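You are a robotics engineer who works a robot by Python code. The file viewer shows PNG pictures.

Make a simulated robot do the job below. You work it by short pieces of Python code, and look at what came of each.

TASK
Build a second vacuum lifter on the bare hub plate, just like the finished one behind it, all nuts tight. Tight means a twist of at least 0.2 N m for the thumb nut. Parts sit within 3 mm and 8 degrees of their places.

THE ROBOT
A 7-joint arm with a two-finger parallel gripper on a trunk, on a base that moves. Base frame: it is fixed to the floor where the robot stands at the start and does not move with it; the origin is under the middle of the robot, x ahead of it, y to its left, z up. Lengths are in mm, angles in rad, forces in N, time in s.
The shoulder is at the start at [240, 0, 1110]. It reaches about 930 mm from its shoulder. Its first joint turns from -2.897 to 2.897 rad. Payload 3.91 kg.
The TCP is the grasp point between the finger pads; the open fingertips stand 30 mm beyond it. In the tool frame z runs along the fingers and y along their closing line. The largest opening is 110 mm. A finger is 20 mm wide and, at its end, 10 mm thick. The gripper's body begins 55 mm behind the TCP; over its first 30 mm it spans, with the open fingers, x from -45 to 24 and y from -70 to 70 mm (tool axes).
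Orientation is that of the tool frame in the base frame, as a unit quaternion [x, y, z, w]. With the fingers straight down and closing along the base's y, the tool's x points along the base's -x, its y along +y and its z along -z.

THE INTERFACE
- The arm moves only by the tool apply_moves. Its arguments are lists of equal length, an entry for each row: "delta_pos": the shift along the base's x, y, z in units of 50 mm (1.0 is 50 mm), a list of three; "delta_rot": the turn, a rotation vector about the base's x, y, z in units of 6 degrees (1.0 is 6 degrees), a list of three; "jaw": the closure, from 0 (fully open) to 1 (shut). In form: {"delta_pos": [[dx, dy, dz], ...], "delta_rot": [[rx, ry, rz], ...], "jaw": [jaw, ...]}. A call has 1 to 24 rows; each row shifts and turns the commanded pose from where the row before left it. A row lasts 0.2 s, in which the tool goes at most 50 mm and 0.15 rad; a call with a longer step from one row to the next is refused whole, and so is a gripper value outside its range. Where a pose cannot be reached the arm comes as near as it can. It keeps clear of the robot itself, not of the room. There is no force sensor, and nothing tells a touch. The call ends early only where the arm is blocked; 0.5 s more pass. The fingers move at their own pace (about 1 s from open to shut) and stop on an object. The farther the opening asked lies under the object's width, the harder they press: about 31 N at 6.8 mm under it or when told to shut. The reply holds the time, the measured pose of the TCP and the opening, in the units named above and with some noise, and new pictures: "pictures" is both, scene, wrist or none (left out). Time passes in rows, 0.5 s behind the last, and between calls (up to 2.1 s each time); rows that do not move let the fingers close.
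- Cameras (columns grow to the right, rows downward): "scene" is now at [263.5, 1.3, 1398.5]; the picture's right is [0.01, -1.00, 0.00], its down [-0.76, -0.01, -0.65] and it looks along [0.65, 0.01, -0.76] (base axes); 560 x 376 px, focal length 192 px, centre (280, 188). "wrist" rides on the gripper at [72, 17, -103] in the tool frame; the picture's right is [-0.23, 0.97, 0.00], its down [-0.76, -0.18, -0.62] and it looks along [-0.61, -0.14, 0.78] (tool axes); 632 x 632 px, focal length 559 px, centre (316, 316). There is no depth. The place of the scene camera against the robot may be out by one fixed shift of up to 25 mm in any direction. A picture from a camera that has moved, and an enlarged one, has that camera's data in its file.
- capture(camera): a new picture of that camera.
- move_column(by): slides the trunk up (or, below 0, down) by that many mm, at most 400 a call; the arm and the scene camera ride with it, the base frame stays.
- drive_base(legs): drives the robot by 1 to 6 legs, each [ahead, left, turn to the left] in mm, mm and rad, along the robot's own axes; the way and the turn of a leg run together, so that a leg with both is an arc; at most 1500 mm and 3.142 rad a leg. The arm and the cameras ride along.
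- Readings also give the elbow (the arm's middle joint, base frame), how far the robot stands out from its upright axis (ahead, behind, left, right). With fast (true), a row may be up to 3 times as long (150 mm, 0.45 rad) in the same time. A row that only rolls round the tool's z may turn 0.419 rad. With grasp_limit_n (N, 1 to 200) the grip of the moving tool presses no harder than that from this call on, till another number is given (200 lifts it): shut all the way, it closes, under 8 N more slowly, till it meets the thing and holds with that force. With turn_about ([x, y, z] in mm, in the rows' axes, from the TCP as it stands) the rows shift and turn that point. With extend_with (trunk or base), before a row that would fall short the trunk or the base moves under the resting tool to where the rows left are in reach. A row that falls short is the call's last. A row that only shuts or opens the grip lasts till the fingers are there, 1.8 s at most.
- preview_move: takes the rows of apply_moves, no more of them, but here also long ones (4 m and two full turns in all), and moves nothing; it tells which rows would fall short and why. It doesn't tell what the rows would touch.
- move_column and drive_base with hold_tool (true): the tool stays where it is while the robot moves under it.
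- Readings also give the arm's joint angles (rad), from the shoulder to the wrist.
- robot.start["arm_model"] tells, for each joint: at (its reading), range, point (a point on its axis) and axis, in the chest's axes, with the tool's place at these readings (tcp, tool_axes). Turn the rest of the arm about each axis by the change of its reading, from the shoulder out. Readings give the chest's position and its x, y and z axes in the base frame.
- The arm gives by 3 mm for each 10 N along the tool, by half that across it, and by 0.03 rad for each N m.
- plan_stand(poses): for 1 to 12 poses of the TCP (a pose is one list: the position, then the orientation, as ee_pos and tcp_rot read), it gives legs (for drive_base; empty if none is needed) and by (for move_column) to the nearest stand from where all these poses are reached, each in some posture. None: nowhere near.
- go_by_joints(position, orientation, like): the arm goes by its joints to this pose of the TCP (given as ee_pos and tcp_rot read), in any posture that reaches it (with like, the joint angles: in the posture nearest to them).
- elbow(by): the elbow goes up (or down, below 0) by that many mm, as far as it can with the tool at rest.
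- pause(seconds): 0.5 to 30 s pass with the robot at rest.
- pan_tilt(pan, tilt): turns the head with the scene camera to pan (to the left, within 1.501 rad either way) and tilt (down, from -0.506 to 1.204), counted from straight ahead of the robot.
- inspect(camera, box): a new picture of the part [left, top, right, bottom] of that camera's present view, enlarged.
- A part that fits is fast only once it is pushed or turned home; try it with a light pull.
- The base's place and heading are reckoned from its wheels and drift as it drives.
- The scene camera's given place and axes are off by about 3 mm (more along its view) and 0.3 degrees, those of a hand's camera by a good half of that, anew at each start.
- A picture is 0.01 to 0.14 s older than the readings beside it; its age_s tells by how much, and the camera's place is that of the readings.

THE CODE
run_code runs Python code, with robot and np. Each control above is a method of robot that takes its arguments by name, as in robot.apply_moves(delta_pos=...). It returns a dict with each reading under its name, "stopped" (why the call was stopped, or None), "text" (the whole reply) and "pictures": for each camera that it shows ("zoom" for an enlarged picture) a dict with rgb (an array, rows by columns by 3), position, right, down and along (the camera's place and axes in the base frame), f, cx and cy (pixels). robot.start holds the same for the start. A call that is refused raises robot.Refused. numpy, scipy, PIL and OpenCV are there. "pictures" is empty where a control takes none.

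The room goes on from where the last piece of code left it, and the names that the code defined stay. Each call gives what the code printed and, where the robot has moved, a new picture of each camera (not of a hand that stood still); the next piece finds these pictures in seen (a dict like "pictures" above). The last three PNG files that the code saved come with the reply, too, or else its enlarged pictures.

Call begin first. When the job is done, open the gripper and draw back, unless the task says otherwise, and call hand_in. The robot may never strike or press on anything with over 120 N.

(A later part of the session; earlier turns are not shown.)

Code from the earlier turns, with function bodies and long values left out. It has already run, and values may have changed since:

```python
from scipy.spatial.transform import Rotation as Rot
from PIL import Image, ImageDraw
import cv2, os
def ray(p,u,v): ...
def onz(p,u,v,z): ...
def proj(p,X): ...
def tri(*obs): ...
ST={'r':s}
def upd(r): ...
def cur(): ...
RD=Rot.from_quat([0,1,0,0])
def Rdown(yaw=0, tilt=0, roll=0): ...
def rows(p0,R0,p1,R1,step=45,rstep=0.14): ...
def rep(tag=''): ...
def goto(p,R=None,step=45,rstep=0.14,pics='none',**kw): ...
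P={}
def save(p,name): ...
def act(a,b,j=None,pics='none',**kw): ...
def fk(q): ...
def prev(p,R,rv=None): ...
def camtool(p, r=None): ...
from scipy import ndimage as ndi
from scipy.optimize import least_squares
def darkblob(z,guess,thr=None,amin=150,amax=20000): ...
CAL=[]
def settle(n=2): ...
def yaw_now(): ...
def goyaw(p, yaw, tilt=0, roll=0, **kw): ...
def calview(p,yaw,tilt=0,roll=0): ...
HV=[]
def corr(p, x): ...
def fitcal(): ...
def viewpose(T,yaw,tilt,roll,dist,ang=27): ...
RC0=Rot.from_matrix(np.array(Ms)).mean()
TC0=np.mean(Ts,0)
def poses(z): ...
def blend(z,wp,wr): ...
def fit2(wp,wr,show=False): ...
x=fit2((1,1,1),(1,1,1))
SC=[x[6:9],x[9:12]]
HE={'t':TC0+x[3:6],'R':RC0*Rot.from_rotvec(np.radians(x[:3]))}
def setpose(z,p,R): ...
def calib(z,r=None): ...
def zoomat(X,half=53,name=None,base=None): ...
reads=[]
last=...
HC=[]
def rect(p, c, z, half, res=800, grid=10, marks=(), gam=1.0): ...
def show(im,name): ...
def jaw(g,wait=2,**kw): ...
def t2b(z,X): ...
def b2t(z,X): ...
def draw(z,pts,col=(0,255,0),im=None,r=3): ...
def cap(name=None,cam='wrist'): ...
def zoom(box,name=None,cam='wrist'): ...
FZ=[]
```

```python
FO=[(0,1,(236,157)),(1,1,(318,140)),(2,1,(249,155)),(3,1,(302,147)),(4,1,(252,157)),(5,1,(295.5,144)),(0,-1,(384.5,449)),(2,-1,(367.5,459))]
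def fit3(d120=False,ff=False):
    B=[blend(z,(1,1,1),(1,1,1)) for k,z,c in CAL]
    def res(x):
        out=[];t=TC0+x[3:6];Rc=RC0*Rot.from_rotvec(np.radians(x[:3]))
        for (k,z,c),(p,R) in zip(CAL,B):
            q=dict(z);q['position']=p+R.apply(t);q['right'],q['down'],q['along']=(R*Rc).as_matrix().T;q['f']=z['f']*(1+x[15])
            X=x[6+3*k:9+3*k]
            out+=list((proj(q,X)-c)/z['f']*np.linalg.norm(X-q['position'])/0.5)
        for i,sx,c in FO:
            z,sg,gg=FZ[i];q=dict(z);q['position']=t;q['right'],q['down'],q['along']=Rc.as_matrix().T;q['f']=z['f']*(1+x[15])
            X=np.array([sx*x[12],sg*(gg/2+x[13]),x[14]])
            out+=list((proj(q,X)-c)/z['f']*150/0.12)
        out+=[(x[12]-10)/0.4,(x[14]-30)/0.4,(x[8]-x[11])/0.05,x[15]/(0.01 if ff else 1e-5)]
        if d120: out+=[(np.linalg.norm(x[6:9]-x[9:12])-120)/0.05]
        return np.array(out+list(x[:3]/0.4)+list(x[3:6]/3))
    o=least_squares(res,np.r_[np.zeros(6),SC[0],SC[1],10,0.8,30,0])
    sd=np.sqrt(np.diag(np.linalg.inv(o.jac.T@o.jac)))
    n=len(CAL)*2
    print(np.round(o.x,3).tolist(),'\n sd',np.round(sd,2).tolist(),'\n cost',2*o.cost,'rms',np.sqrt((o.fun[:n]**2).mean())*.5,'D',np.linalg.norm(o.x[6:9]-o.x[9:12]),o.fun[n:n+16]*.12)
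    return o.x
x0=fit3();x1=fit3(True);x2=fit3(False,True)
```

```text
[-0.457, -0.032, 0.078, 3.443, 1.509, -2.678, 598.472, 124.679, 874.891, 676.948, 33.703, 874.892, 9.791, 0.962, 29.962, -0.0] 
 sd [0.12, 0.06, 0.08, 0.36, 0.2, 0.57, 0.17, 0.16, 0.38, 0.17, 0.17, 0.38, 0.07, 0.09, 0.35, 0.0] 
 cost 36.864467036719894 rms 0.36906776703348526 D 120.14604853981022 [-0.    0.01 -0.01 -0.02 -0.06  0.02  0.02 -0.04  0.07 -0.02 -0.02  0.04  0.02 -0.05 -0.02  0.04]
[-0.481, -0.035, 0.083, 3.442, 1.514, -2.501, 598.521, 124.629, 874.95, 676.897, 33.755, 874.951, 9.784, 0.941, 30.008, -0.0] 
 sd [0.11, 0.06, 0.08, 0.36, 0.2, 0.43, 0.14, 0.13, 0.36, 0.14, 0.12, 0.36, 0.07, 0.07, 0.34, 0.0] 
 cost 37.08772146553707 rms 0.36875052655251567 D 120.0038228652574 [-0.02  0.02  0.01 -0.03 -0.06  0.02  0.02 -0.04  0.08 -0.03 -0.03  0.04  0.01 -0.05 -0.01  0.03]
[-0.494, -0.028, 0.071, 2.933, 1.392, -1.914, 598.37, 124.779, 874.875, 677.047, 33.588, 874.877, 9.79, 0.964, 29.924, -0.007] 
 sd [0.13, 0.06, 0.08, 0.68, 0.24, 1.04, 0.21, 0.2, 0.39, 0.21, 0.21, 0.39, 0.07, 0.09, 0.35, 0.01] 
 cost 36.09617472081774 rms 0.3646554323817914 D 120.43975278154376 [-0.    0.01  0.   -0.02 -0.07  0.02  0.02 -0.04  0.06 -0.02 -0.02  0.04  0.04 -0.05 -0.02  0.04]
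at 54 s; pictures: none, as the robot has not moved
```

```python
x=x1;SC=[x[6:9],x[9:12]]
HE={'t':TC0+x[3:6],'R':RC0*Rot.from_rotvec(np.radians(x[:3]))};print(HE['t'])
def recal(z):
    p,R=blend(z['raw'],(1,1,1),(1,1,1));return setpose(z,p,R)
def refine(z,obs,sp=0.37,sr=0.06,so=0.03):
    # obs: list of (zoomview, X, uv) sharing z's tool pose; returns corrected tool pose
    p0,R0=blend(z['raw'],(1,1,1),(1,1,1))
    def res(d):
        out=[]
        for zz,X,c in obs:
            q=setpose(dict(zz),p0+d[:3],Rot.from_rotvec(np.radians(d[3:]))*R0)
            out+=list((proj(q,X)-c)/q['f']*np.linalg.norm(X-q['position'])/so)
        return np.r_[out,d[:3]/sp,d[3:]/sr]
    o=least_squares(res,np.zeros(6));d=o.x
    return p0+d[:3],Rot.from_rotvec(np.radians(d[3:]))*R0,d
for b in HC:
    obs=[(z,SC[k],c) for k,z,c in CAL if np.allclose(z['ee'],b['ee'])]
    p,R,d=refine(b,obs);setpose(b,p,R)
PC=(SC[0]+SC[1])/2;PY=3.3
def pl(a,b,z=0):
    c,s_=np.cos(np.radians(PY)),np.sin(np.radians(PY))
    return np.array([PC[0]+c*a-s_*b,PC[1]+s_*a+c*b,z])
def avg(c,z,half=6,res=120,views=HC):
    ims=[]
    for b in views:
        u,v=proj(b,[c[0],c[1],z])
        if not(15<u<617 and 15<v<400-(u*0.15)+35): continue
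        im=rect(b,c,z,half,res,0).astype(float)
        m=im[res//2-10:res//2+10,res//2-10:res//2+10].mean((0,1))
        if m[2]>m[1]+8: continue
        ims.append(im)
    im=np.mean(ims,0).astype('u1');im[res//2,::4]=(255,0,0);im[::4,res//2]=(255,0,0)
    return im
rowsim=[]
for (a,b_),zs in [((58,0),range(892,900)),((-58,0),range(892,900)),((0,85),range(892,900)),((0,-85),range(892,900)),((30,0),range(879,887)),((0,57),range(879,887)),((0,17),range(879,887))]:
    rowsim.append(np.hstack([avg(pl(a,b_),z,6,140) for z in zs]))
show(np.vstack(rowsim),'a')
```

```text
[  75.71   18.34 -106.07]
at 54 s; pictures: a.png
```

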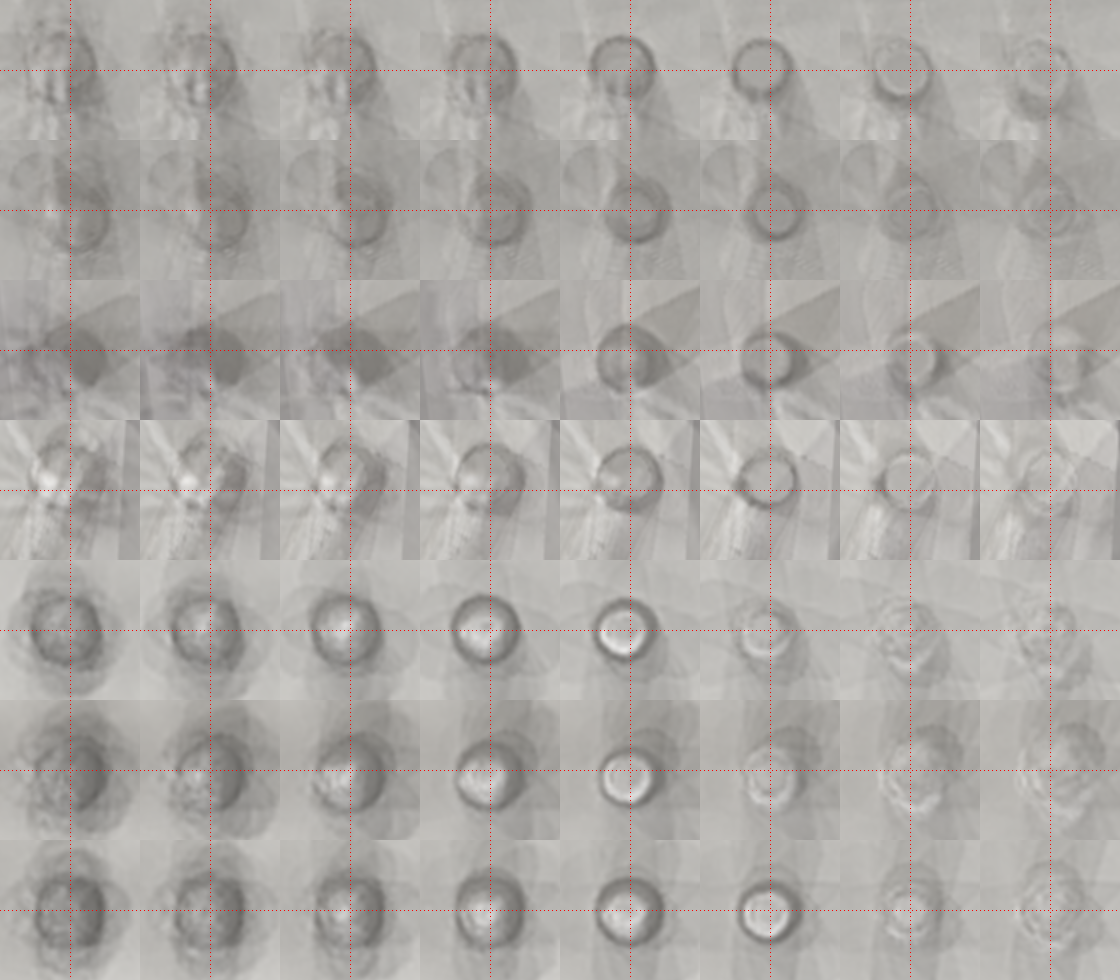

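```python
PY=3.91;ZP=874.3
jaw(110,0)
def look(T,yaw,dist=250,tilt=0,roll=0,name=None,ang=27):
    p=viewpose(T,yaw,tilt,roll,dist,ang)
    goyaw(p,yaw,tilt,roll);settle(3);rep()
    return cap(name)
goto([650,0,1040])
b=look([875,-190,890],0,270,name='r0')
b=look([875,-190,890],90,270,name='r1')
show(P['r0']['rgb'],'a')
```

```text
t 58.2 p [ 824.2 -173.4 1025.3] ypr [ 0.34  0.11 -0.11] gap 109.7 q [-0.36  1.84  1.62  1.28  1.29  1.6   2.23] elb [575.9, 90.6, 1209.0]
 t 61.7 p [ 861.  -240.4 1027.5] ypr [89.51 -0.32 -0.16] gap 109.7 q [-0.09  1.86  1.78  0.93  1.22  1.59  0.77] elb [589.4, -5.2, 1215.8]
at 62 s; pictures: scene, wrist, a.png
```

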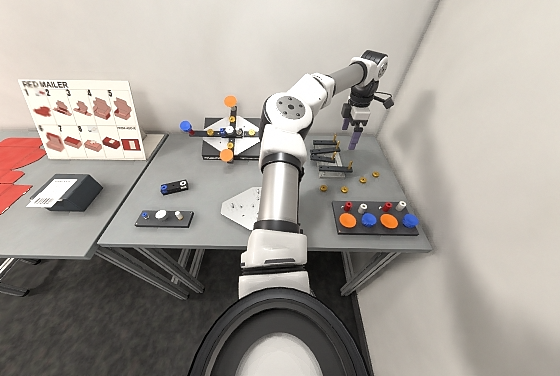

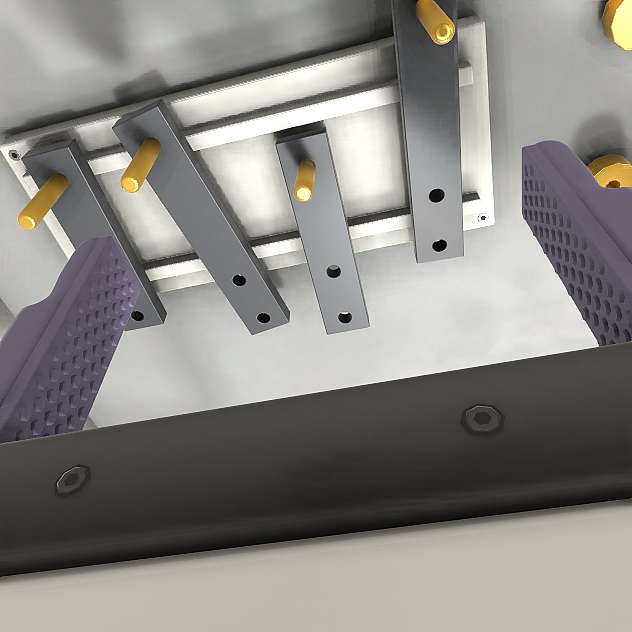

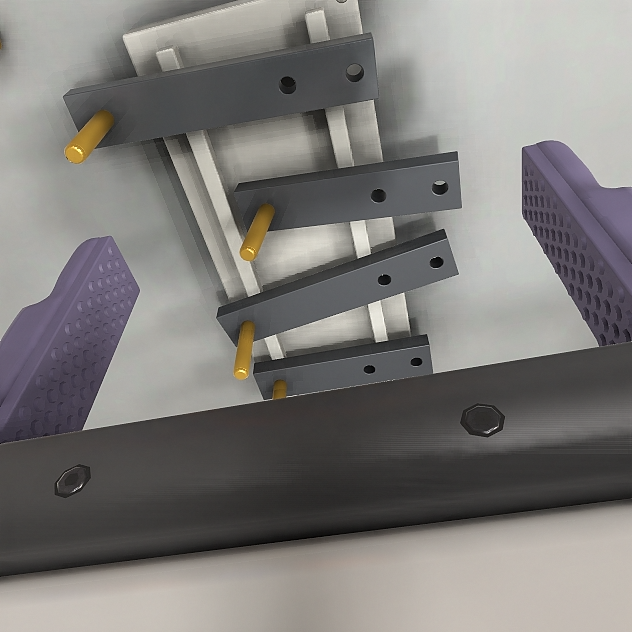

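```python
a,b=P['r0'],P['r1']
obs={'A_h1':((354,72.5),(439.5,245.5)),'A_h2':((287.5,85),(436,195.5)),'A_top':((74,155),(443,34)),
'B_h1':((440,188),(345,317.5)),'B_h2':((378,196),(333.5,271.5)),'B_top':((247,255),(303,195)),
'C_h1':((436.5,262),(263.5,317.5)),'C_h2':((384.5,280),(238.5,280.5)),'C_top':((240.5,374),(129,185)),
'D_h1':((416.5,362),(137.5,316)),'rackscrew':((342,-1),(483,218))}
T={}
for k,(u,v) in obs.items():
    T[k],e=tri((a,*u),(b,*v));print(k,T[k],e)
print(np.linalg.norm(T['A_h1']-T['A_h2']),np.linalg.norm(T['B_h1']-T['B_h2']),np.linalg.norm(T['C_h1']-T['C_h2']))
for k in 'ABC': print(k,np.linalg.norm((T[k+'_h1']-T[k+'_top'])[:2]))
zoom([255,110,365,220]);zoom([285,235,395,345])
show(rect(b,[880,-185],T['B_h1'][2],130,1040,20),'c')
```

```text
A_h1 [ 816.73 -154.79  892.15] [1.19, 0.96]
A_h2 [ 815.56 -182.57  891.5 ] [0.95, 0.82]
A_top [ 811.36 -262.57  930.59] [1.22, 1.37]
B_h1 [ 871.8  -126.07  899.62] [0.7, 0.58]
B_h2 [ 871.85 -153.89  895.13] [0.67, 0.61]
B_top [ 871.81 -214.19  924.83] [1.04, 1.11]
C_h1 [ 917.01 -130.4   891.7 ] [0.63, 0.57]
C_h2 [ 922.26 -158.    891.87] [0.76, 0.75]
C_top [ 936.25 -237.2   930.19] [0.95, 1.23]
D_h1 [ 984.59 -148.41  892.36] [0.32, 0.35]
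rackscrew [ 791.95 -154.74  875.65] [0.6, 0.46]
27.810485810759918 28.173828099357763 28.088396738013234
A 107.91356655562514
B 88.12427176171497
C 108.5145259208012
at 62 s; pictures: c.png
```

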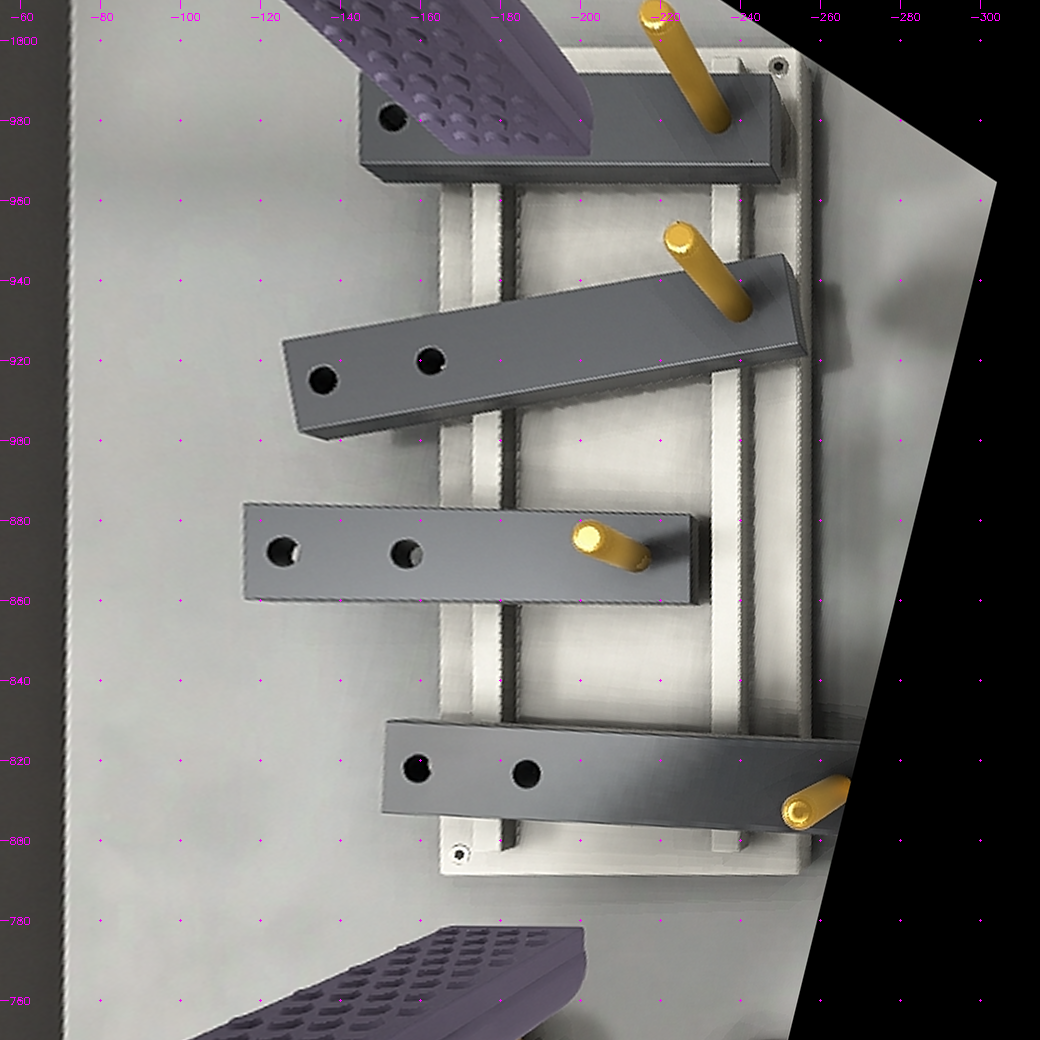

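```python
z1=zoom([255,110,365,220]);z2=zoom([285,235,395,345])
show(np.hstack([z1['rgb'],z2['rgb']]),'a')
b=look([740,-230,880],60,250,name='n0')
b2=look([730,-240,880],0,250,name='n1')
show(np.hstack([b['rgb'],b2['rgb']]),'b')
```

```text
t 63.6 p [ 708.5 -258.8  998.4] ypr [60.51  0.41 -0.02] gap 109.7 q [-0.33  1.91  1.66  1.64  1.23  1.46  0.81] elb [573.0, 78.5, 1232.4]
 t 66.3 p [ 689.4 -225.9  996.3] ypr [-0.23 -0.34  0.12] gap 109.7 q [-0.44  1.84  1.56  1.77  1.32  1.53  1.81] elb [570.7, 112.9, 1205.4]
at 66 s; pictures: scene, wrist, a.png, b.png
```

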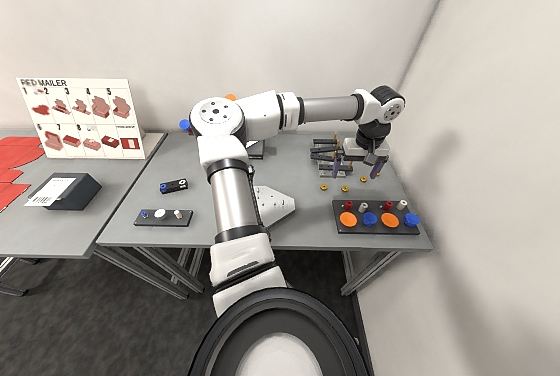

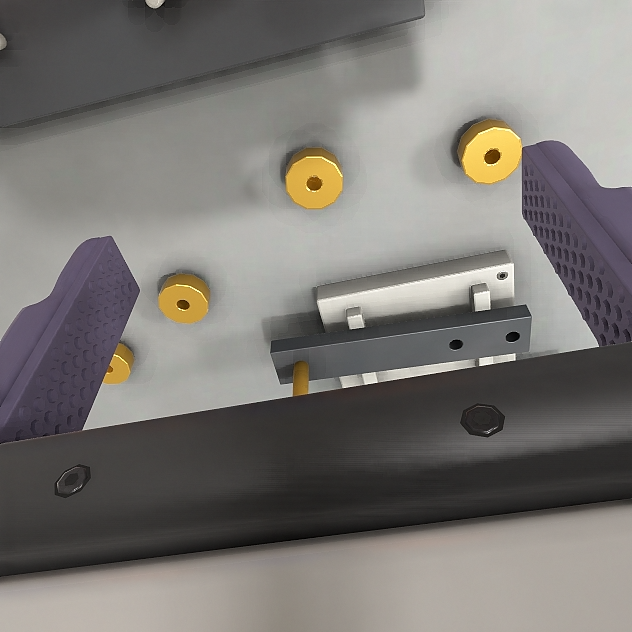

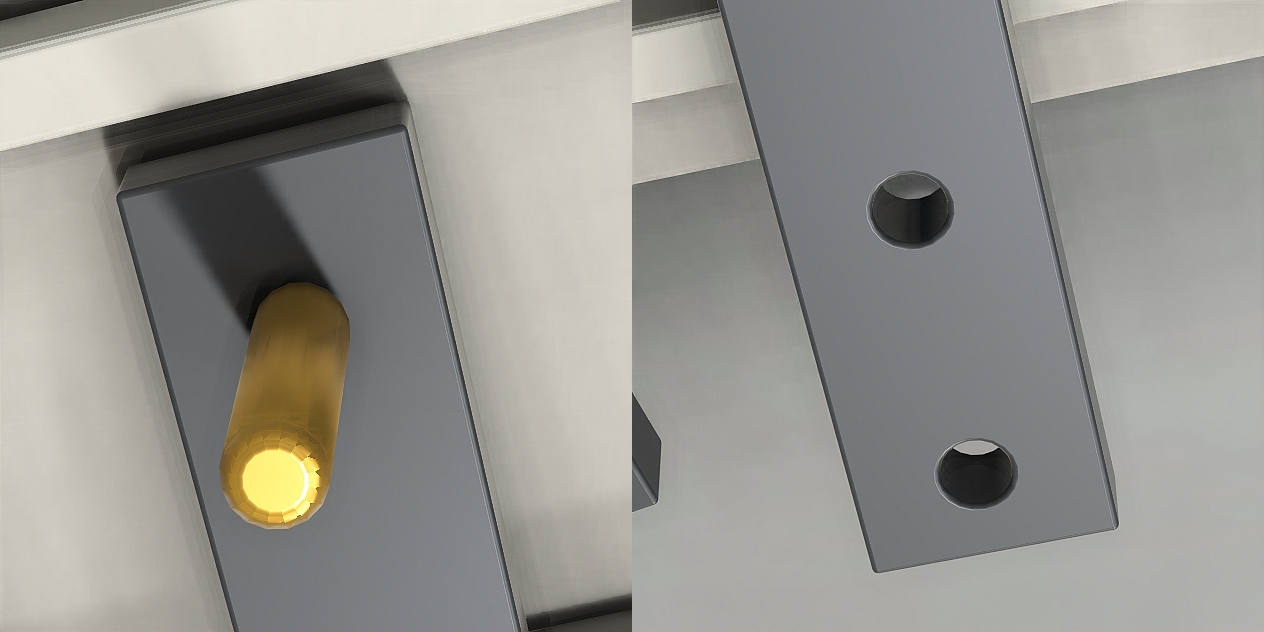

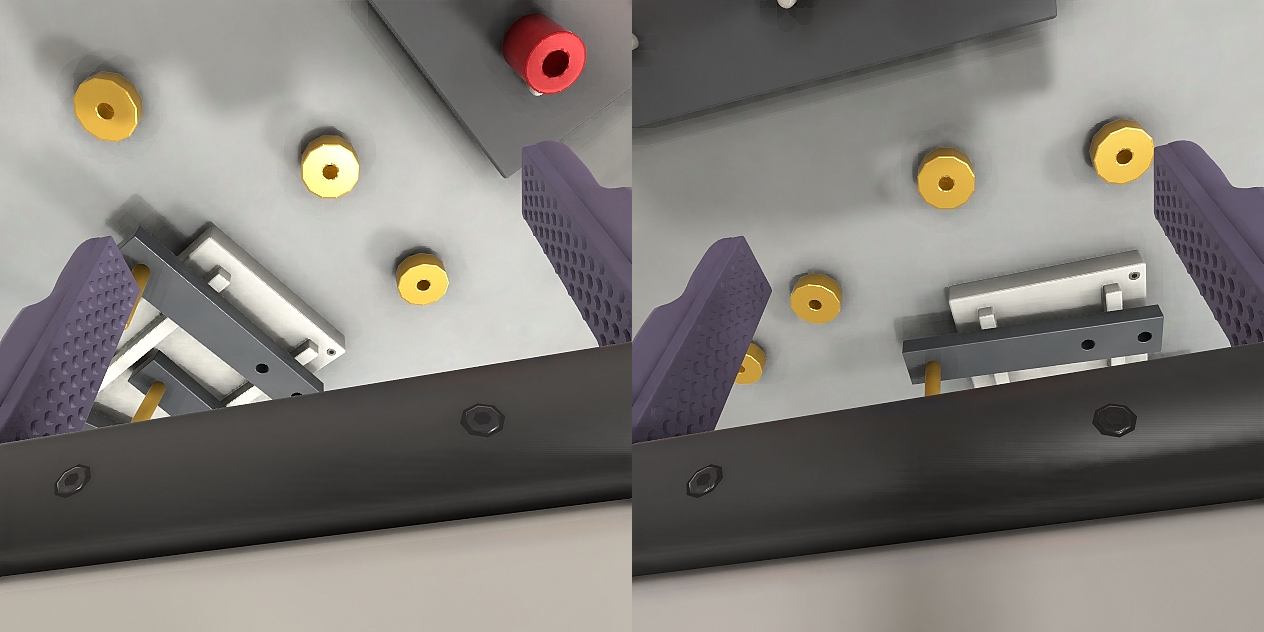

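```python
a,b=P['n0'],P['n1']
for k,(u,v) in {'N1':((423.5,285),(492.5,156.5)),'N2':((330.5,171.5),(314,183.5)),'N3':((105,111),(182.5,304.5))}.items():
    T[k],e=tri((a,*u),(b,*v));print(k,T[k],e)
goto([660,-226,1040])
b=look([595,-270,900],0,280,name='c0')
b2=look([595,-250,900],75,280,name='c1')
show(np.hstack([b['rgb'],b2['rgb']]),'b')
```

```text
N1 [ 727.3  -156.62  873.67] [0.28, 0.33]
N2 [ 721.46 -234.05  873.48] [0.03, 0.03]
N3 [ 771.61 -316.38  873.74] [0.43, 0.33]
 t 68.8 p [ 540.7 -254.2 1044.3] ypr [-0.34  0.    0.11] gap 109.7 q [-0.42  1.91  1.36  2.11  1.18  1.57  1.43] elb [559.2, 107.7, 1239.6]
 t 72.0 p [ 566.7 -298.4 1044.8] ypr [75.21 -0.09 -0.07] gap 109.7 q [-0.29  1.92  1.43  1.95  1.2   1.57  0.14] elb [573.5, 64.1, 1234.4]
at 72 s; pictures: scene, wrist, b.png
```

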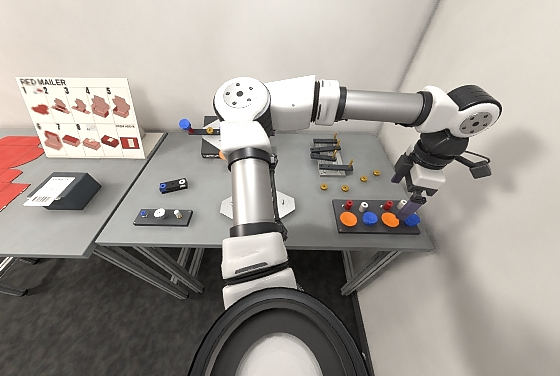

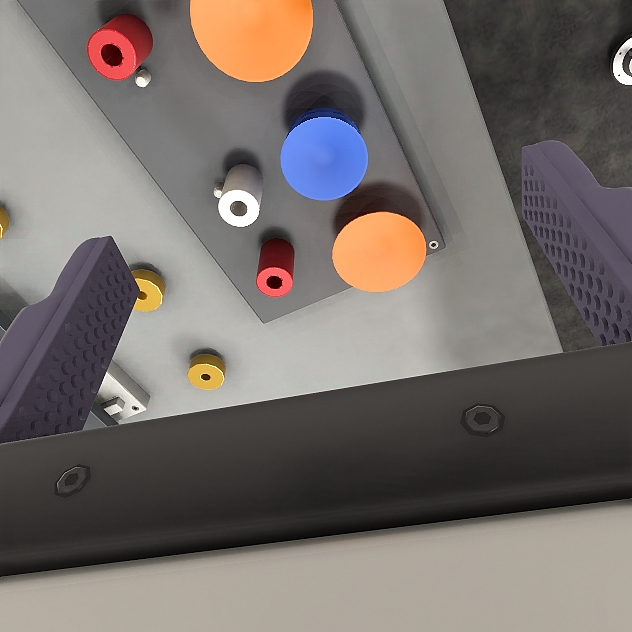

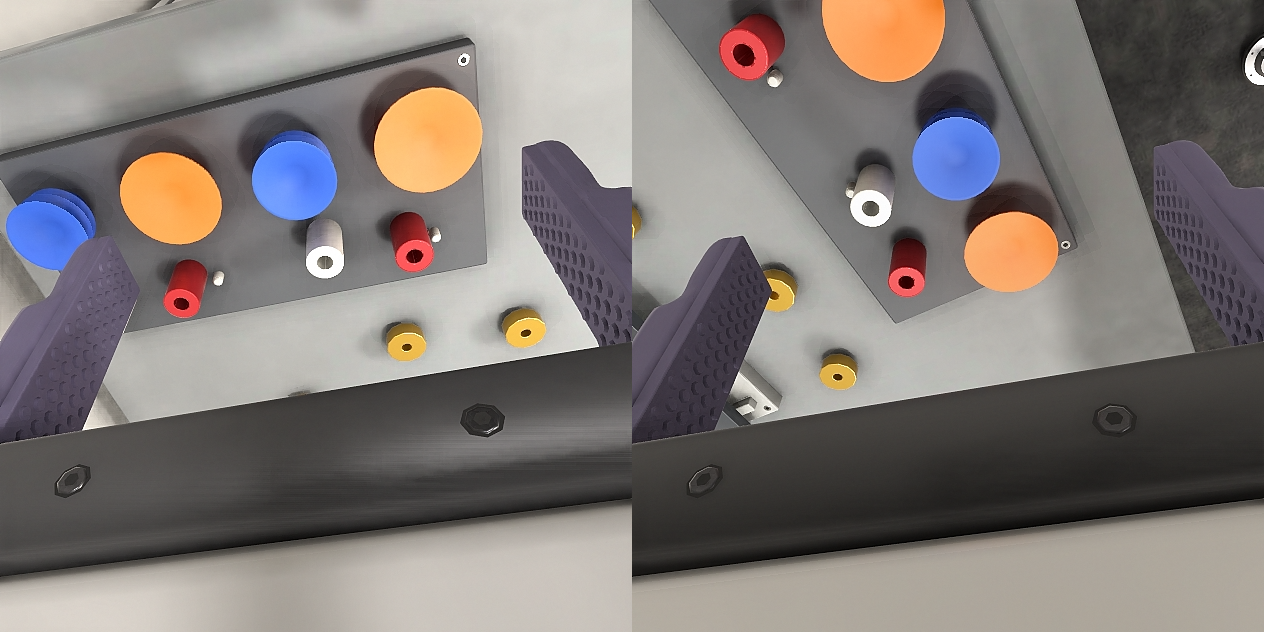

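```python
a,b=P['c0'],P['c1']
for k,(u,v) in {'R1':((414.5,255.5),(274.5,281.5)),'W1':((324.5,261.5),(238.5,208)),'R2':((181.5,303),(112,55)),'O1':((428,140),(379,252)),'B1':((294.5,180),(324,158.5)),'tscrew':((463.5,60),(433.5,245)),'peg2':((218,281),(142.5,80))}.items():
    T[k],e=tri((a,*u),(b,*v));print(k,T[k],e)
goyaw([620,-100,1040],40)
goyaw([618,73,946],40);settle(3);rep()
def hexobs(ks=(0,1),base=None):
    if base is None: base=cap()
    obs=[]
    for k in ks:
        u,v=proj(base,SC[k])
        if not(8<u<624 and 8<v<432-u*0.155): continue
        z=zoomat(SC[k],base=base);g=proj(z,SC[k])
        G=z['rgb'].astype(float).mean(2);ui,vi=int(g[0]),int(g[1])
        win=ndi.uniform_filter(G,9)[max(0,vi-45):vi+45,max(0,ui-45):ui+45]
        lo=win.min();thr=lo+max(18,0.4*(np.percentile(win,70)-lo))
        bl=darkblob(z,g,thr)
        d=np.linalg.norm(SC[k]-z['position']);cs=abs((SC[k]-z['position'])[2])/d
        dep=(SC[k]-z['position'])@z['along']
        A=13.9*cs*(z['f']/dep)**2*(d/dep)
        if bl and bl[0]<70 and 0.6<bl[2]/A<1.4: obs.append((z,SC[k],bl[1]))
        else: print('screw',k,'rejected',bl,A)
    return base,obs
def loc(ks=(0,1),verbose=True):
    base,obs=hexobs(ks)
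    if obs: p,R,d=refine(base,obs)
    else: p,R,d=base['tp'],base['tR'],np.zeros(6)
    setpose(base,p,R)
    if verbose: print('loc n=%d'%len(obs),p,(R*RD.inv()).as_euler('ZYX',degrees=True),'corr',d)
    return base
def rel(dp=(0,0,0),rv=(0,0,0),n=1,wait=2,**kw):
    return act([np.array(dp)/n/50]*n+[[0,0,0]]*wait,[np.array(rv)/n/6]*n+[[0,0,0]]*wait,**kw)
b=loc();pp=b['tp']
for dp in [(0.3,0,0),(0.3,0,0),(0.3,0,0),(0,0.5,0),(0,0.5,0),(-1,0,0),(0,-1,0),(0,0,-1),(0,0,-1),(0,0,-3),(0,0,-3),(3,0,0),(0,0,0)]:
    rel(dp);b=loc(verbose=False);print(dp,b['tp']-pp,(b['tR']*RD.inv()).as_euler('ZYX',degrees=True),b['raw']['ee'],b['raw']['position'],b['chest']);pp=b['tp']
```

```text
R1 [ 631.47 -221.36  904.85] [0.57, 0.55]
W1 [ 624.36 -267.78  904.79] [0.92, 0.99]
R2 [ 632.06 -351.13  905.27] [0.59, 0.8]
O1 [ 575.47 -206.56  895.57] [1.14, 0.99]
B1 [ 575.47 -271.12  905.93] [0.79, 0.81]
tscrew [ 549.53 -184.41  876.59] [1.03, 0.83]
peg2 [ 636.59 -334.73  883.01] [0.01, 0.01]
 t 75.5 p [619.6  74.8 942.7] ypr [39.99  0.18  0.19] gap 109.7 q [-1.29  1.55  1.44  2.2   1.5   1.69  1.53] elb [372.9, 336.9, 1107.1]
loc n=2 [620.07  74.27 944.41] [40.09  0.16  0.08] corr [ 1.17 -0.29  1.08 -0.03 -0.06  0.02]
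(0.3, 0, 0) [-0.02  0.01  1.08] [40.08  0.16  0.04] [620.9  75.5 944.6] [ 553.2   42.  1048.5] [139.3, 0.2, 1106.7]
(0.3, 0, 0) [-0.02 -1.09  0.01] [40.08  0.14  0.06] [619.   73.4 945.4] [ 553.7   40.1 1050. ] [139.3, 0.2, 1106.7]
(0.3, 0, 0) [ 0.    0.04 -0.01] [40.09  0.13  0.06] [619.   73.4 945.4] [ 553.7   40.2 1050. ] [139.3, 0.2, 1106.7]
(0, 0.5, 0) [-0.    0.   -0.01] [40.09  0.14  0.06] [619.   73.4 945.4] [ 553.7   40.2 1050. ] [139.3, 0.2, 1106.7]
(0, 0.5, 0) [0.03 1.03 0.  ] [40.1   0.16  0.05] [619.9  74.5 945.2] [ 553.    42.4 1049.5] [139.3, 0.2, 1106.7]
(-1, 0, 0) [-1.03 -0.03 -0.01] [40.11  0.14  0.07] [619.   73.6 945.5] [ 551.2   41.  1049.3] [139.3, 0.2, 1106.7]
(0, -1, 0) [-0.02 -1.08 -0.11] [40.06  0.12  0.04] [619.   73.2 945.4] [ 552.    40.  1048.3] [139.3, 0.2, 1106.7]
(0, 0, -1) [ 0.08  0.09 -1.  ] [40.07  0.2   0.04] [618.3  72.5 944.4] [ 552.4   40.6 1047.4] [139.3, 0.2, 1106.7]
(0, 0, -1) [-0.03 -0.03 -1.06] [40.07  0.18  0.03] [619.1  72.2 942. ] [ 552.    39.9 1045.5] [139.3, 0.2, 1106.7]
(0, 0, -3) [-0.05  0.01 -2.9 ] [40.07  0.15  0.03] [617.9  73.4 941. ] [ 550.9   41.4 1043.2] [139.3, 0.2, 1106.8]
(0, 0, -3) [ 0.09  0.06 -3.01] [40.09  0.2   0.07] [619.4  73.1 937. ] [ 552.6   40.1 1041.4] [139.3, 0.2, 1106.8]
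(3, 0, 0) [ 2.94 -0.05 -0.03] [40.06  0.17  0.04] [621.6  74.  936.8] [ 554.9   40.7 1040.8] [139.3, 0.2, 1106.8]
(0, 0, 0) [-0.02  0.08  0.02] [40.07  0.14  0.01] [621.6  74.1 936.8] [ 554.9   40.7 1040.8] [139.3, 0.2, 1106.7]
at 85 s; pictures: scene, wrist, 224_zoom.png, 227_zoom.png, 228_zoom.png
```

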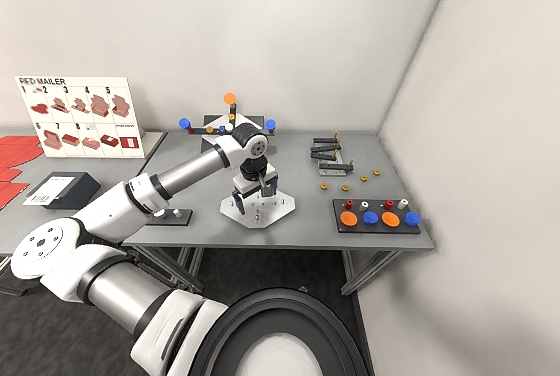

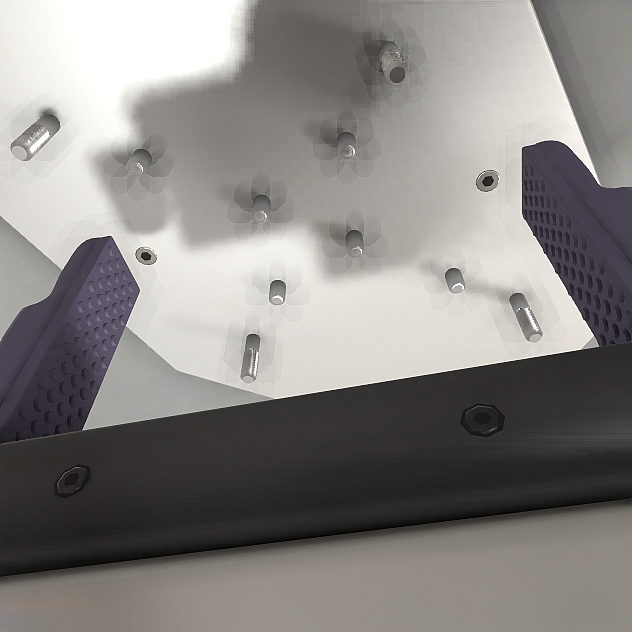

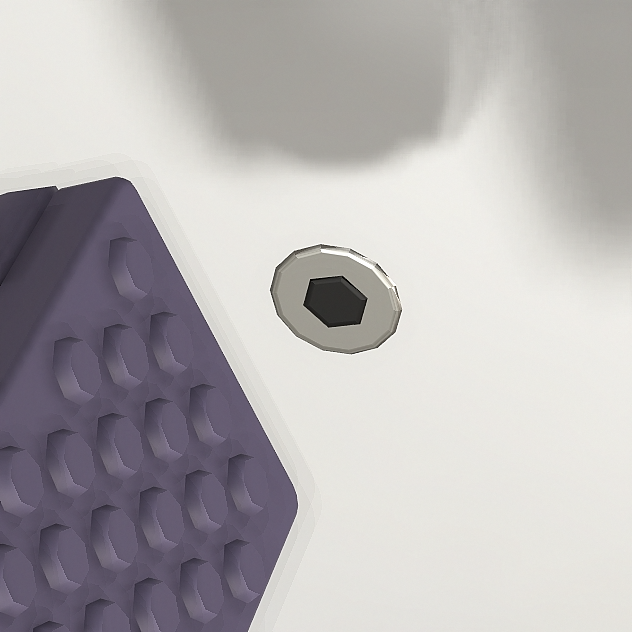

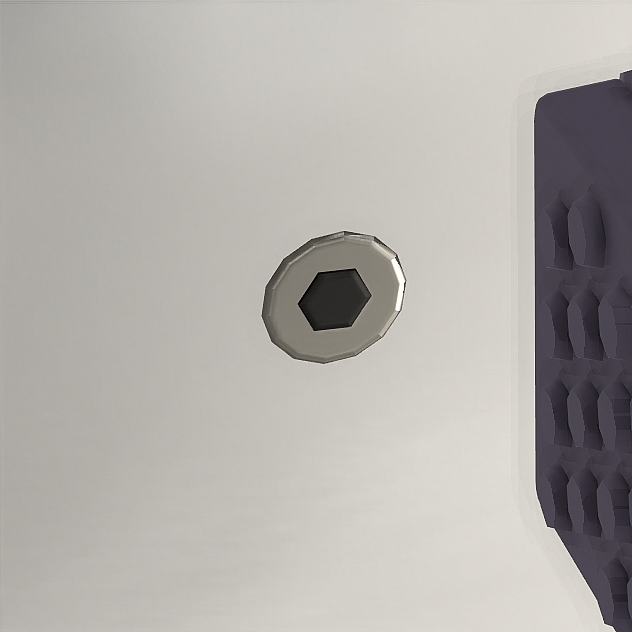

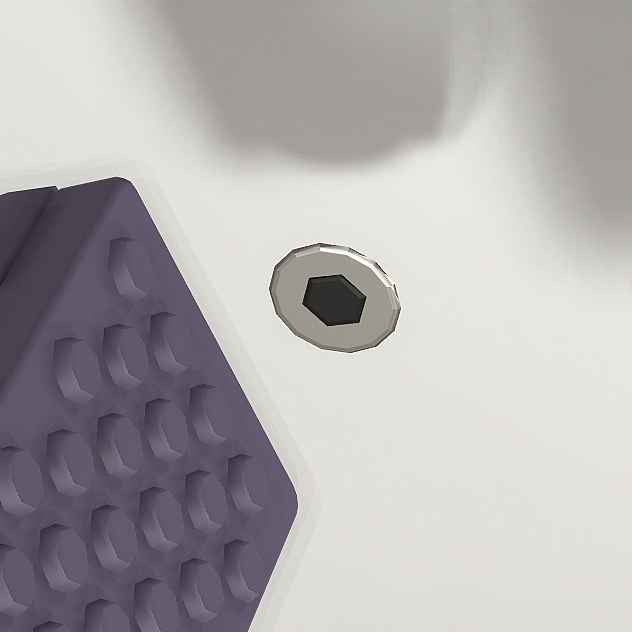

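```python
def ypr(R): return (R*RD.inv()).as_euler('ZYX',degrees=True)
for dp,rv in [((0.4,0,0),(0,0,0))]*5+[((-1.4,0,0),(0,0,0))]*3+[((0,0.7,0),(0,0,0))]*3+[((0,0,0),(0,0,0.2))]*5+[((0,0,0),(0.2,0,0))]*5:
    rel(dp,rv);b=loc(verbose=False);print(dp,rv,b['tp'],ypr(b['tR']));pp=b['tp']
show(np.zeros((8,8,3),'u1'),'a')
```

```text
(0.4, 0, 0) (0, 0, 0) [622.05  73.31 937.38] [40.08  0.16  0.03]
(0.4, 0, 0) (0, 0, 0) [623.05  73.18 937.4 ] [40.1   0.14  0.08]
(0.4, 0, 0) (0, 0, 0) [623.06  73.24 937.43] [40.1   0.14  0.08]
(0.4, 0, 0) (0, 0, 0) [623.06  73.22 937.42] [40.1   0.14  0.08]
(0.4, 0, 0) (0, 0, 0) [624.06  73.26 937.44] [40.09  0.15  0.07]
(-1.4, 0, 0) (0, 0, 0) [623.07  73.27 937.44] [40.09  0.16  0.06]
(-1.4, 0, 0) (0, 0, 0) [621.07  73.38 937.4 ] [40.07  0.2  -0.01]
(-1.4, 0, 0) (0, 0, 0) [620.02  73.33 937.42] [40.08  0.17  0.02]
(0, 0.7, 0) (0, 0, 0) [620.03  74.33 937.47] [40.1   0.16  0.05]
(0, 0.7, 0) (0, 0, 0) [620.02  74.25 937.47] [40.09  0.16  0.06]
(0, 0.7, 0) (0, 0, 0) [619.98  75.35 937.43] [40.08  0.14  0.01]
(0, 0, 0) (0, 0, 0.2) [619.97  75.3  937.44] [40.07  0.14  0.01]
(0, 0, 0) (0, 0, 0.2) [619.95  75.26 937.45] [40.59  0.11  0.03]
(0, 0, 0) (0, 0, 0.2) [619.94  75.26 937.46] [40.59  0.11  0.03]
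(0, 0, 0) (0, 0, 0.2) [620.02  75.35 937.47] [41.08  0.19  0.01]
(0, 0, 0) (0, 0, 0.2) [620.03  75.36 937.5 ] [41.08  0.19  0.01]
(0, 0, 0) (0.2, 0, 0) [620.01  75.36 937.5 ] [41.08  0.19  0.01]
(0, 0, 0) (0.2, 0, 0) [620.1   74.91 937.4 ] [41.09 -0.14  0.43]
(0, 0, 0) (0.2, 0, 0) [620.07  75.05 937.52] [41.1  -0.14  0.44]
(0, 0, 0) (0.2, 0, 0) [620.06  75.04 937.51] [41.1  -0.14  0.44]
(0, 0, 0) (0.2, 0, 0) [620.    75.75 937.47] [41.09 -0.51  0.81]
at 100 s; pictures: scene, wrist, a.png
```

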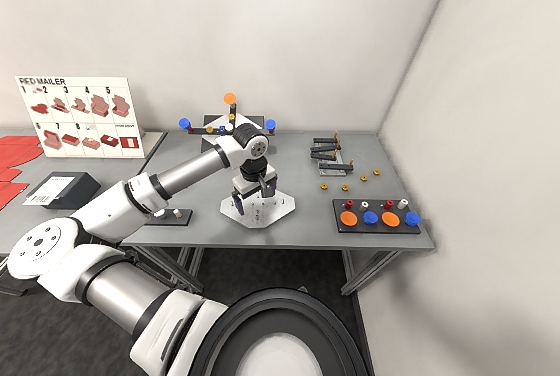

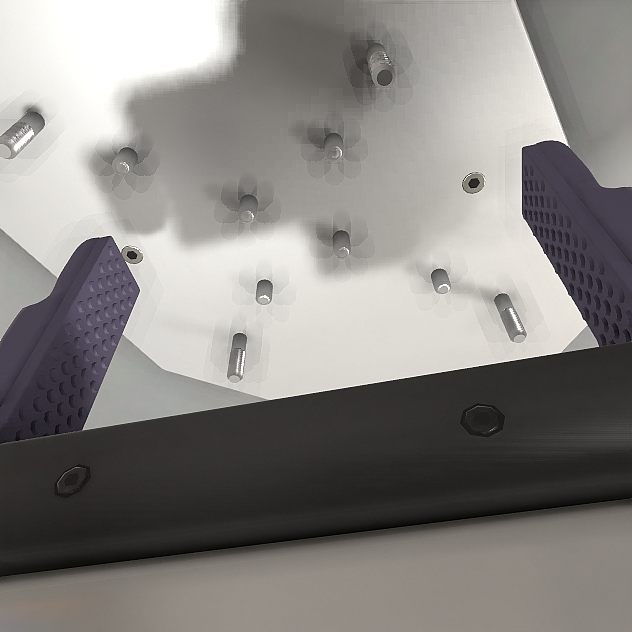

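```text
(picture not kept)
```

```python
def circ(c,r,R=None,n=48,a0=0,a1=360):
    t=np.radians(np.linspace(a0,a1,n,endpoint=False))
    Xs=np.stack([r*np.cos(t),r*np.sin(t),0*t],1);N=np.stack([np.cos(t),np.sin(t),0*t],1)
    if R is not None: Xs=R.apply(Xs);N=R.apply(N)
    Tg=np.cross(R.apply([0,0,1]) if R is not None else [0,0,1],N)
    return Xs+c,Tg,N
def seg(a,b,out,n=20):
    a=np.array(a,float);b=np.array(b,float);t=(np.arange(n)[:,None]+.5)/n
    return a+(b-a)*t,np.tile((b-a)/np.linalg.norm(b-a),(n,1)),np.tile(np.array(out,float),(n,1))
def n2d(z,X,Tg,N):
    uv=proj(z,X);t=proj(z,X+0.05*Tg)-uv;t/=np.linalg.norm(t,axis=1)[:,None]
    nn=np.stack([t[:,1],-t[:,0]],1);o=proj(z,X+0.05*N)-uv
    return uv,nn*np.where((nn*o).sum(1)<0,-1,1)[:,None]
def fingermask(z):
    if 'fm' not in z:
        im=ndi.uniform_filter(z['rgb'].astype(float),(5,5,1));r_,g_,b_=im[...,0],im[...,1],im[...,2]
        m=(b_>g_*1.17+2)&(r_>g_*1.02+1)&(r_<b_)&(r_>0.7*b_)
        m=ndi.binary_opening(m,iterations=2)
        z['fm']=ndi.binary_dilation(m,iterations=6)
    return z['fm']
def search(z,uv,nn,w,pol,chan=None,minc=4):
    if 'sm' not in z: z['sm']=ndi.gaussian_filter(z['rgb'].astype('f4'),(1,1,0))
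    im=z['sm'] if chan is None else (z['sm']@np.array(chan,'f4'))[...,None]
    ss=np.arange(-w-1,w+1.01,0.5);tt=np.stack([-nn[:,1],nn[:,0]],1);prof=0
    for o in (-1.5,0,1.5):
        q=uv[:,None,:]+nn[:,None,:]*ss[None,:,None]+o*tt[:,None,:]-.5
        pr=cv2.remap(im,q[...,0].astype('f4'),q[...,1].astype('f4'),cv2.INTER_LINEAR,borderMode=cv2.BORDER_REPLICATE)
        prof=prof+pr.reshape(len(uv),len(ss),-1)/3
    d=(prof[:,4:]-prof[:,:-4])/2;ss=ss[2:-2]
    g=np.linalg.norm(d,axis=2)/np.sqrt(d.shape[2]) if pol==0 else pol*d.mean(2)
    gw=g*(1-0.4*(ss/w)**2)
    i=gw.argmax(1);k=np.arange(len(uv));i1=np.clip(i,1,len(ss)-2)
    den=g[k,i1-1]-2*g[k,i1]+g[k,i1+1];fr=np.clip(np.where(den<-1e-6,0.5*(g[k,i1-1]-g[k,i1+1])/np.minimum(den,-1e-6),0),-1,1)
    off=ss[i1]+0.5*fr;m=uv+nn*off[:,None];H,W=z['rgb'].shape[:2]
    ok=(g[k,i]>minc/2)&(i==i1)&(m[:,0]>3)&(m[:,0]<W-3)&(m[:,1]>3)&(m[:,1]<H-3)
    mi=np.clip(m.astype(int),0,[W-1,H-1]);ok&=~fingermask(z)[mi[:,1],mi[:,0]]
    if 'tp' in z:
        dd=(m[:,0:1]-z['cx'])/z['f'];ee=(m[:,1:2]-z['cy'])/z['f'];U=316+559*dd[:,0];V=316+559*ee[:,0]
        ok&=V<438-U*0.155
    return m,ok
def efit(views,model,x0,sig,ws=(1.5,0.7,0.35,0.3),name=None,verbose=True,se=0.08):
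    # model(x,z)-> list of ((X,T,N),pol,chan); ws: search half widths in mm
    x0=np.array(x0,float);x=x0.copy();sig=np.array(sig,float)
    for w in ws:
        data=[]
        for z in views:
            for j,((X,Tg,N),pol,chan) in enumerate(model(x,z)):
                uv,nn=n2d(z,X,Tg,N);sc=z['f']/np.mean((X-z['position'])@z['along'])
                m,ok=search(z,uv,nn,max(2,int(round(w*sc))),pol,chan)
                data.append((z,j,m,nn,ok,sc))
        def res(x):
            out=[];cache={}
            for z,j,m,nn,ok,sc in data:
                if id(z) not in cache: cache[id(z)]=model(x,z)
                X=cache[id(z)][j][0][0]
                e=((proj(z,X)-m)*nn).sum(1)[ok]/sc/se
                c=max(1.0,w/se/5)
                out.append(np.sign(e)*c*np.sqrt(np.log1p((e/c)**2)))
            return np.concatenate(out+[(x-x0)/sig])
        o=least_squares(res,x,x_scale=np.minimum(sig,1));x=o.x
    e=o.fun[:-len(x)]
    if verbose: print('fit',x,'n',len(e),'inl',int((abs(e)<1).sum()),'med %.3f'%(np.median(abs(e))*se if len(e) else -1))
    ims=[]
    for z in views:
        im=np.ascontiguousarray(z['rgb']).copy()
        for (X,Tg,N),pol,chan in model(x,z):
            for u,v in proj(z,X):
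                if abs(u)<5000 and abs(v)<5000: cv2.circle(im,(int((u-.5)*16),int((v-.5)*16)),14,(0,255,0),-1,cv2.LINE_AA,4)
        ims.append(im)
    ST['ims']=ims;ST['inl']=int((abs(e)<1).sum());ST['npts']=len(e)
    if name: mont(ims,name)
    return x
def mont(ims,name,cols=2,scale=1.0):
    ims=[i['rgb'] if isinstance(i,dict) else i for i in ims]
    H=max(i.shape[0] for i in ims);W=max(i.shape[1] for i in ims)
    cols=min(cols,len(ims));nr=(len(ims)+cols-1)//cols;M=np.zeros((H*nr,W*cols,3),'u1')
    for k,i in enumerate(ims): M[k//cols*H:k//cols*H+i.shape[0],k%cols*W:k%cols*W+i.shape[1]]=i
    if scale!=1: M=cv2.resize(M,None,fx=scale,fy=scale,interpolation=cv2.INTER_AREA)
    show(M,name)
def tpose(n=1):
    b=cap();return b['tp'],b['tR']
def fine(p,R,n=2,tol=0.6,rtol=0.35,get=None,verbose=True,axes=(1,1,1)):
    for i in range(n+1):
        b=get() if get else cap()
        e=(np.array(p)-b['tp'])*axes;rv=np.degrees((R*b['tR'].inv()).as_rotvec())
        if i==n or (abs(e).max()<tol and abs(rv).max()<rtol): break
        rl=b['tR'].inv().apply(rv);rl=np.where(abs(rl)>rtol,np.round(rl*2)/2,0)
        rel(np.where(abs(e)>tol,np.round(e),0),b['tR'].apply(rl),n=int(max(1,np.ceil(np.linalg.norm(e)/20),np.ceil(np.linalg.norm(rv)/6))))
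    if verbose: print('fine: left',e,rv,'after',i)
    return b
# bar frame: origin top of hole 2, x toward brass stud, z up
def barR(yaw,pitch=0,roll=0): return Rot.from_euler('ZYX',[yaw,pitch,roll],degrees=True)
BAR=dict(w=11.0,e=37.0,rh=3.6,d=28.0)
def barmodel(x,z):
    c=x[:3];R=barR(x[3],x[4],x[5]);w,e,rh=x[6:9];f=lambda *a:c+R.apply(a)
    return [(circ(c,rh,R),1,None),(circ(f(-28,0,0),rh,R),1,None),(seg(f(-e+1,w,0),f(25,w,0),R.apply([0,1,0]),30),0,None),(seg(f(-e+1,-w,0),f(25,-w,0),R.apply([0,-1,0]),30),0,None),(seg(f(-e,-w+1,0),f(-e,w-1,0),R.apply([-1,0,0])),0,None)]
rel(rv=(-1,0,0));goto([620,73,1010])
goyaw([815.6,-182.5,1010],87)
goyaw([815.6,-182.5,955],87);jaw(36,1);rep()
b=cap();z=zoomat((T['A_h1']+T['A_h2'])/2,100,base=b)
xA=efit([z],barmodel,[815.6,-182.5,891.7,267.3,0,0,11,37,3.6],[2,2,.3,2,.1,.1,1,1,1],name='a')
```

```text
t 105.2 p [ 814.6 -182.6  955.3] ypr [86.92  0.08 -0.08] gap 36.2 q [-0.38  1.71  1.61  1.36  1.42  1.55  0.64] elb [583.4, 98.9, 1158.9]
fit [ 815.99 -183.04  892.25  267.14    0.08   -0.02   12.01   36.78    3.7 ] n 165 inl 143 med 0.028
at 105 s; pictures: scene, wrist, a.png
```

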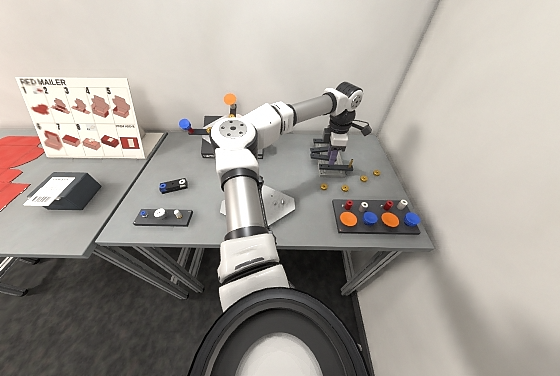

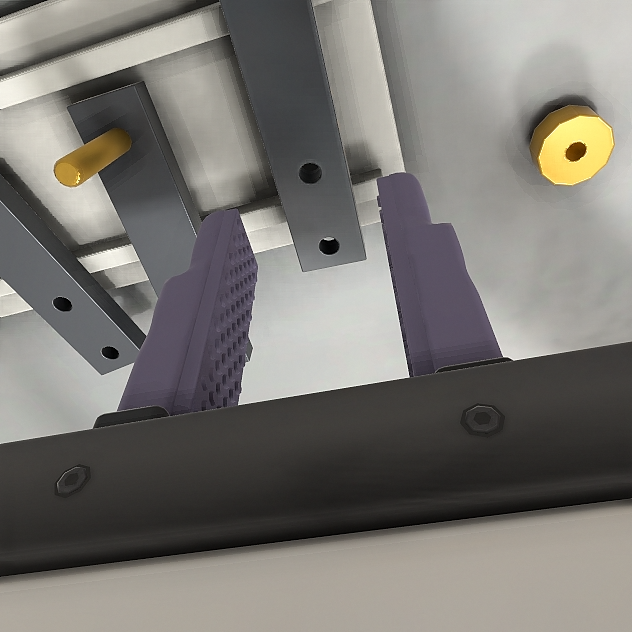

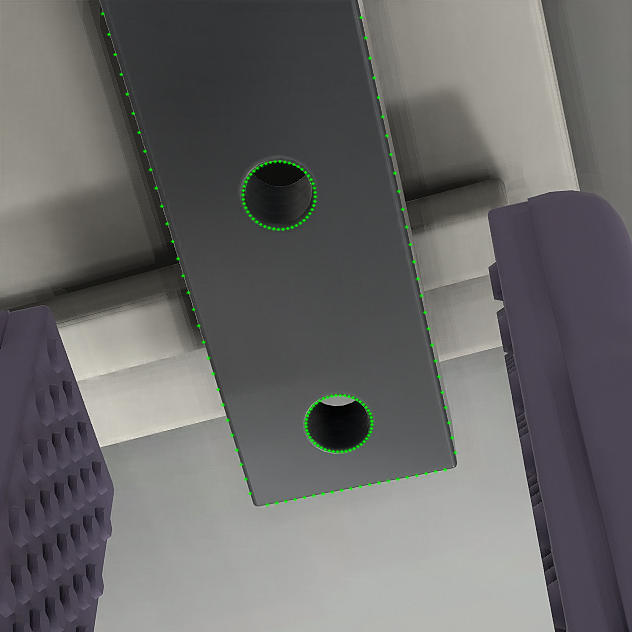

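```python
R=barR(*xA[3:6])
for t in (7,8,9,10): print(t,proj(z,xA[:3]+R.apply([-28-3.55,0,-t])),proj(z,xA[:3]+R.apply([-3.55,0,-t])))
show(cv2.resize(z['rgb'][140:470,220:400],None,fx=3,fy=3,interpolation=cv2.INTER_CUBIC),'a')
```

```text
7 [344.71 417.46] [287.88 198.04]
8 [344.55 412.94] [287.95 194.01]
9 [344.4  408.45] [288.01 190.02]
10 [344.25 404.  ] [288.08 186.06]
at 105 s; pictures: a.png
```

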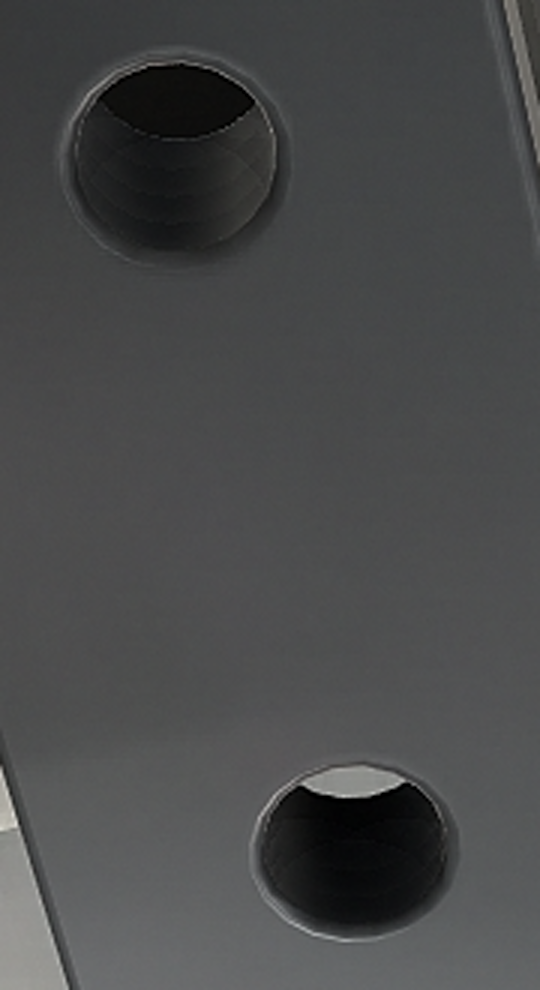

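```python
def barmodel5(x,z):
    return barmodel(np.r_[x,12.0,36.85,3.68],z)
def seebar(x0,sig=(2,2,.4,2,.15,.15),name='a',half=100,base=None,ws=(1.5,0.7,0.35,0.3)):
    b=base or cap();R=barR(*x0[3:6]);z=zoomat(np.array(x0[:3])+R.apply([-14,0,0]),half,base=b)
    setpose(z,b['tp'],b['tR'])
    x=efit([z],barmodel5,x0,sig,name=name,ws=ws)
    inh=(b2t(b,x[:3]),b['tR'].inv()*barR(*x[3:6]))
    print('in tool',inh[0],(Rot.from_euler('x',180,degrees=True)*inh[1]).as_euler('ZYX',degrees=True))
    return x,inh
Rg=Rdown(xA[3]-180)
goto([xA[0],xA[1],925],Rg,step=20);settle()
xA2,inh=seebar(xA[:6],half=125)
b=fine([xA2[0],xA2[1],914],Rg);
xA2,inh=seebar(xA[:6],half=135)
```

```text
fit [ 815.98 -183.05  891.76  267.11    0.01   -0.05] n 163 inl 123 med 0.033
in tool [-0.3  -0.04 32.72] [0.25 0.06 0.32]
fine: left [0.43 0.43 0.04] [-0.01  0.16  0.33] after 2
fit [ 815.5  -183.16  892.09  267.05    0.06   -0.09] n 168 inl 147 med 0.035
in tool [-0.32  0.12 21.87] [ 0.25  0.04 -0.25]
at 108 s; pictures: scene, wrist, a.png
```

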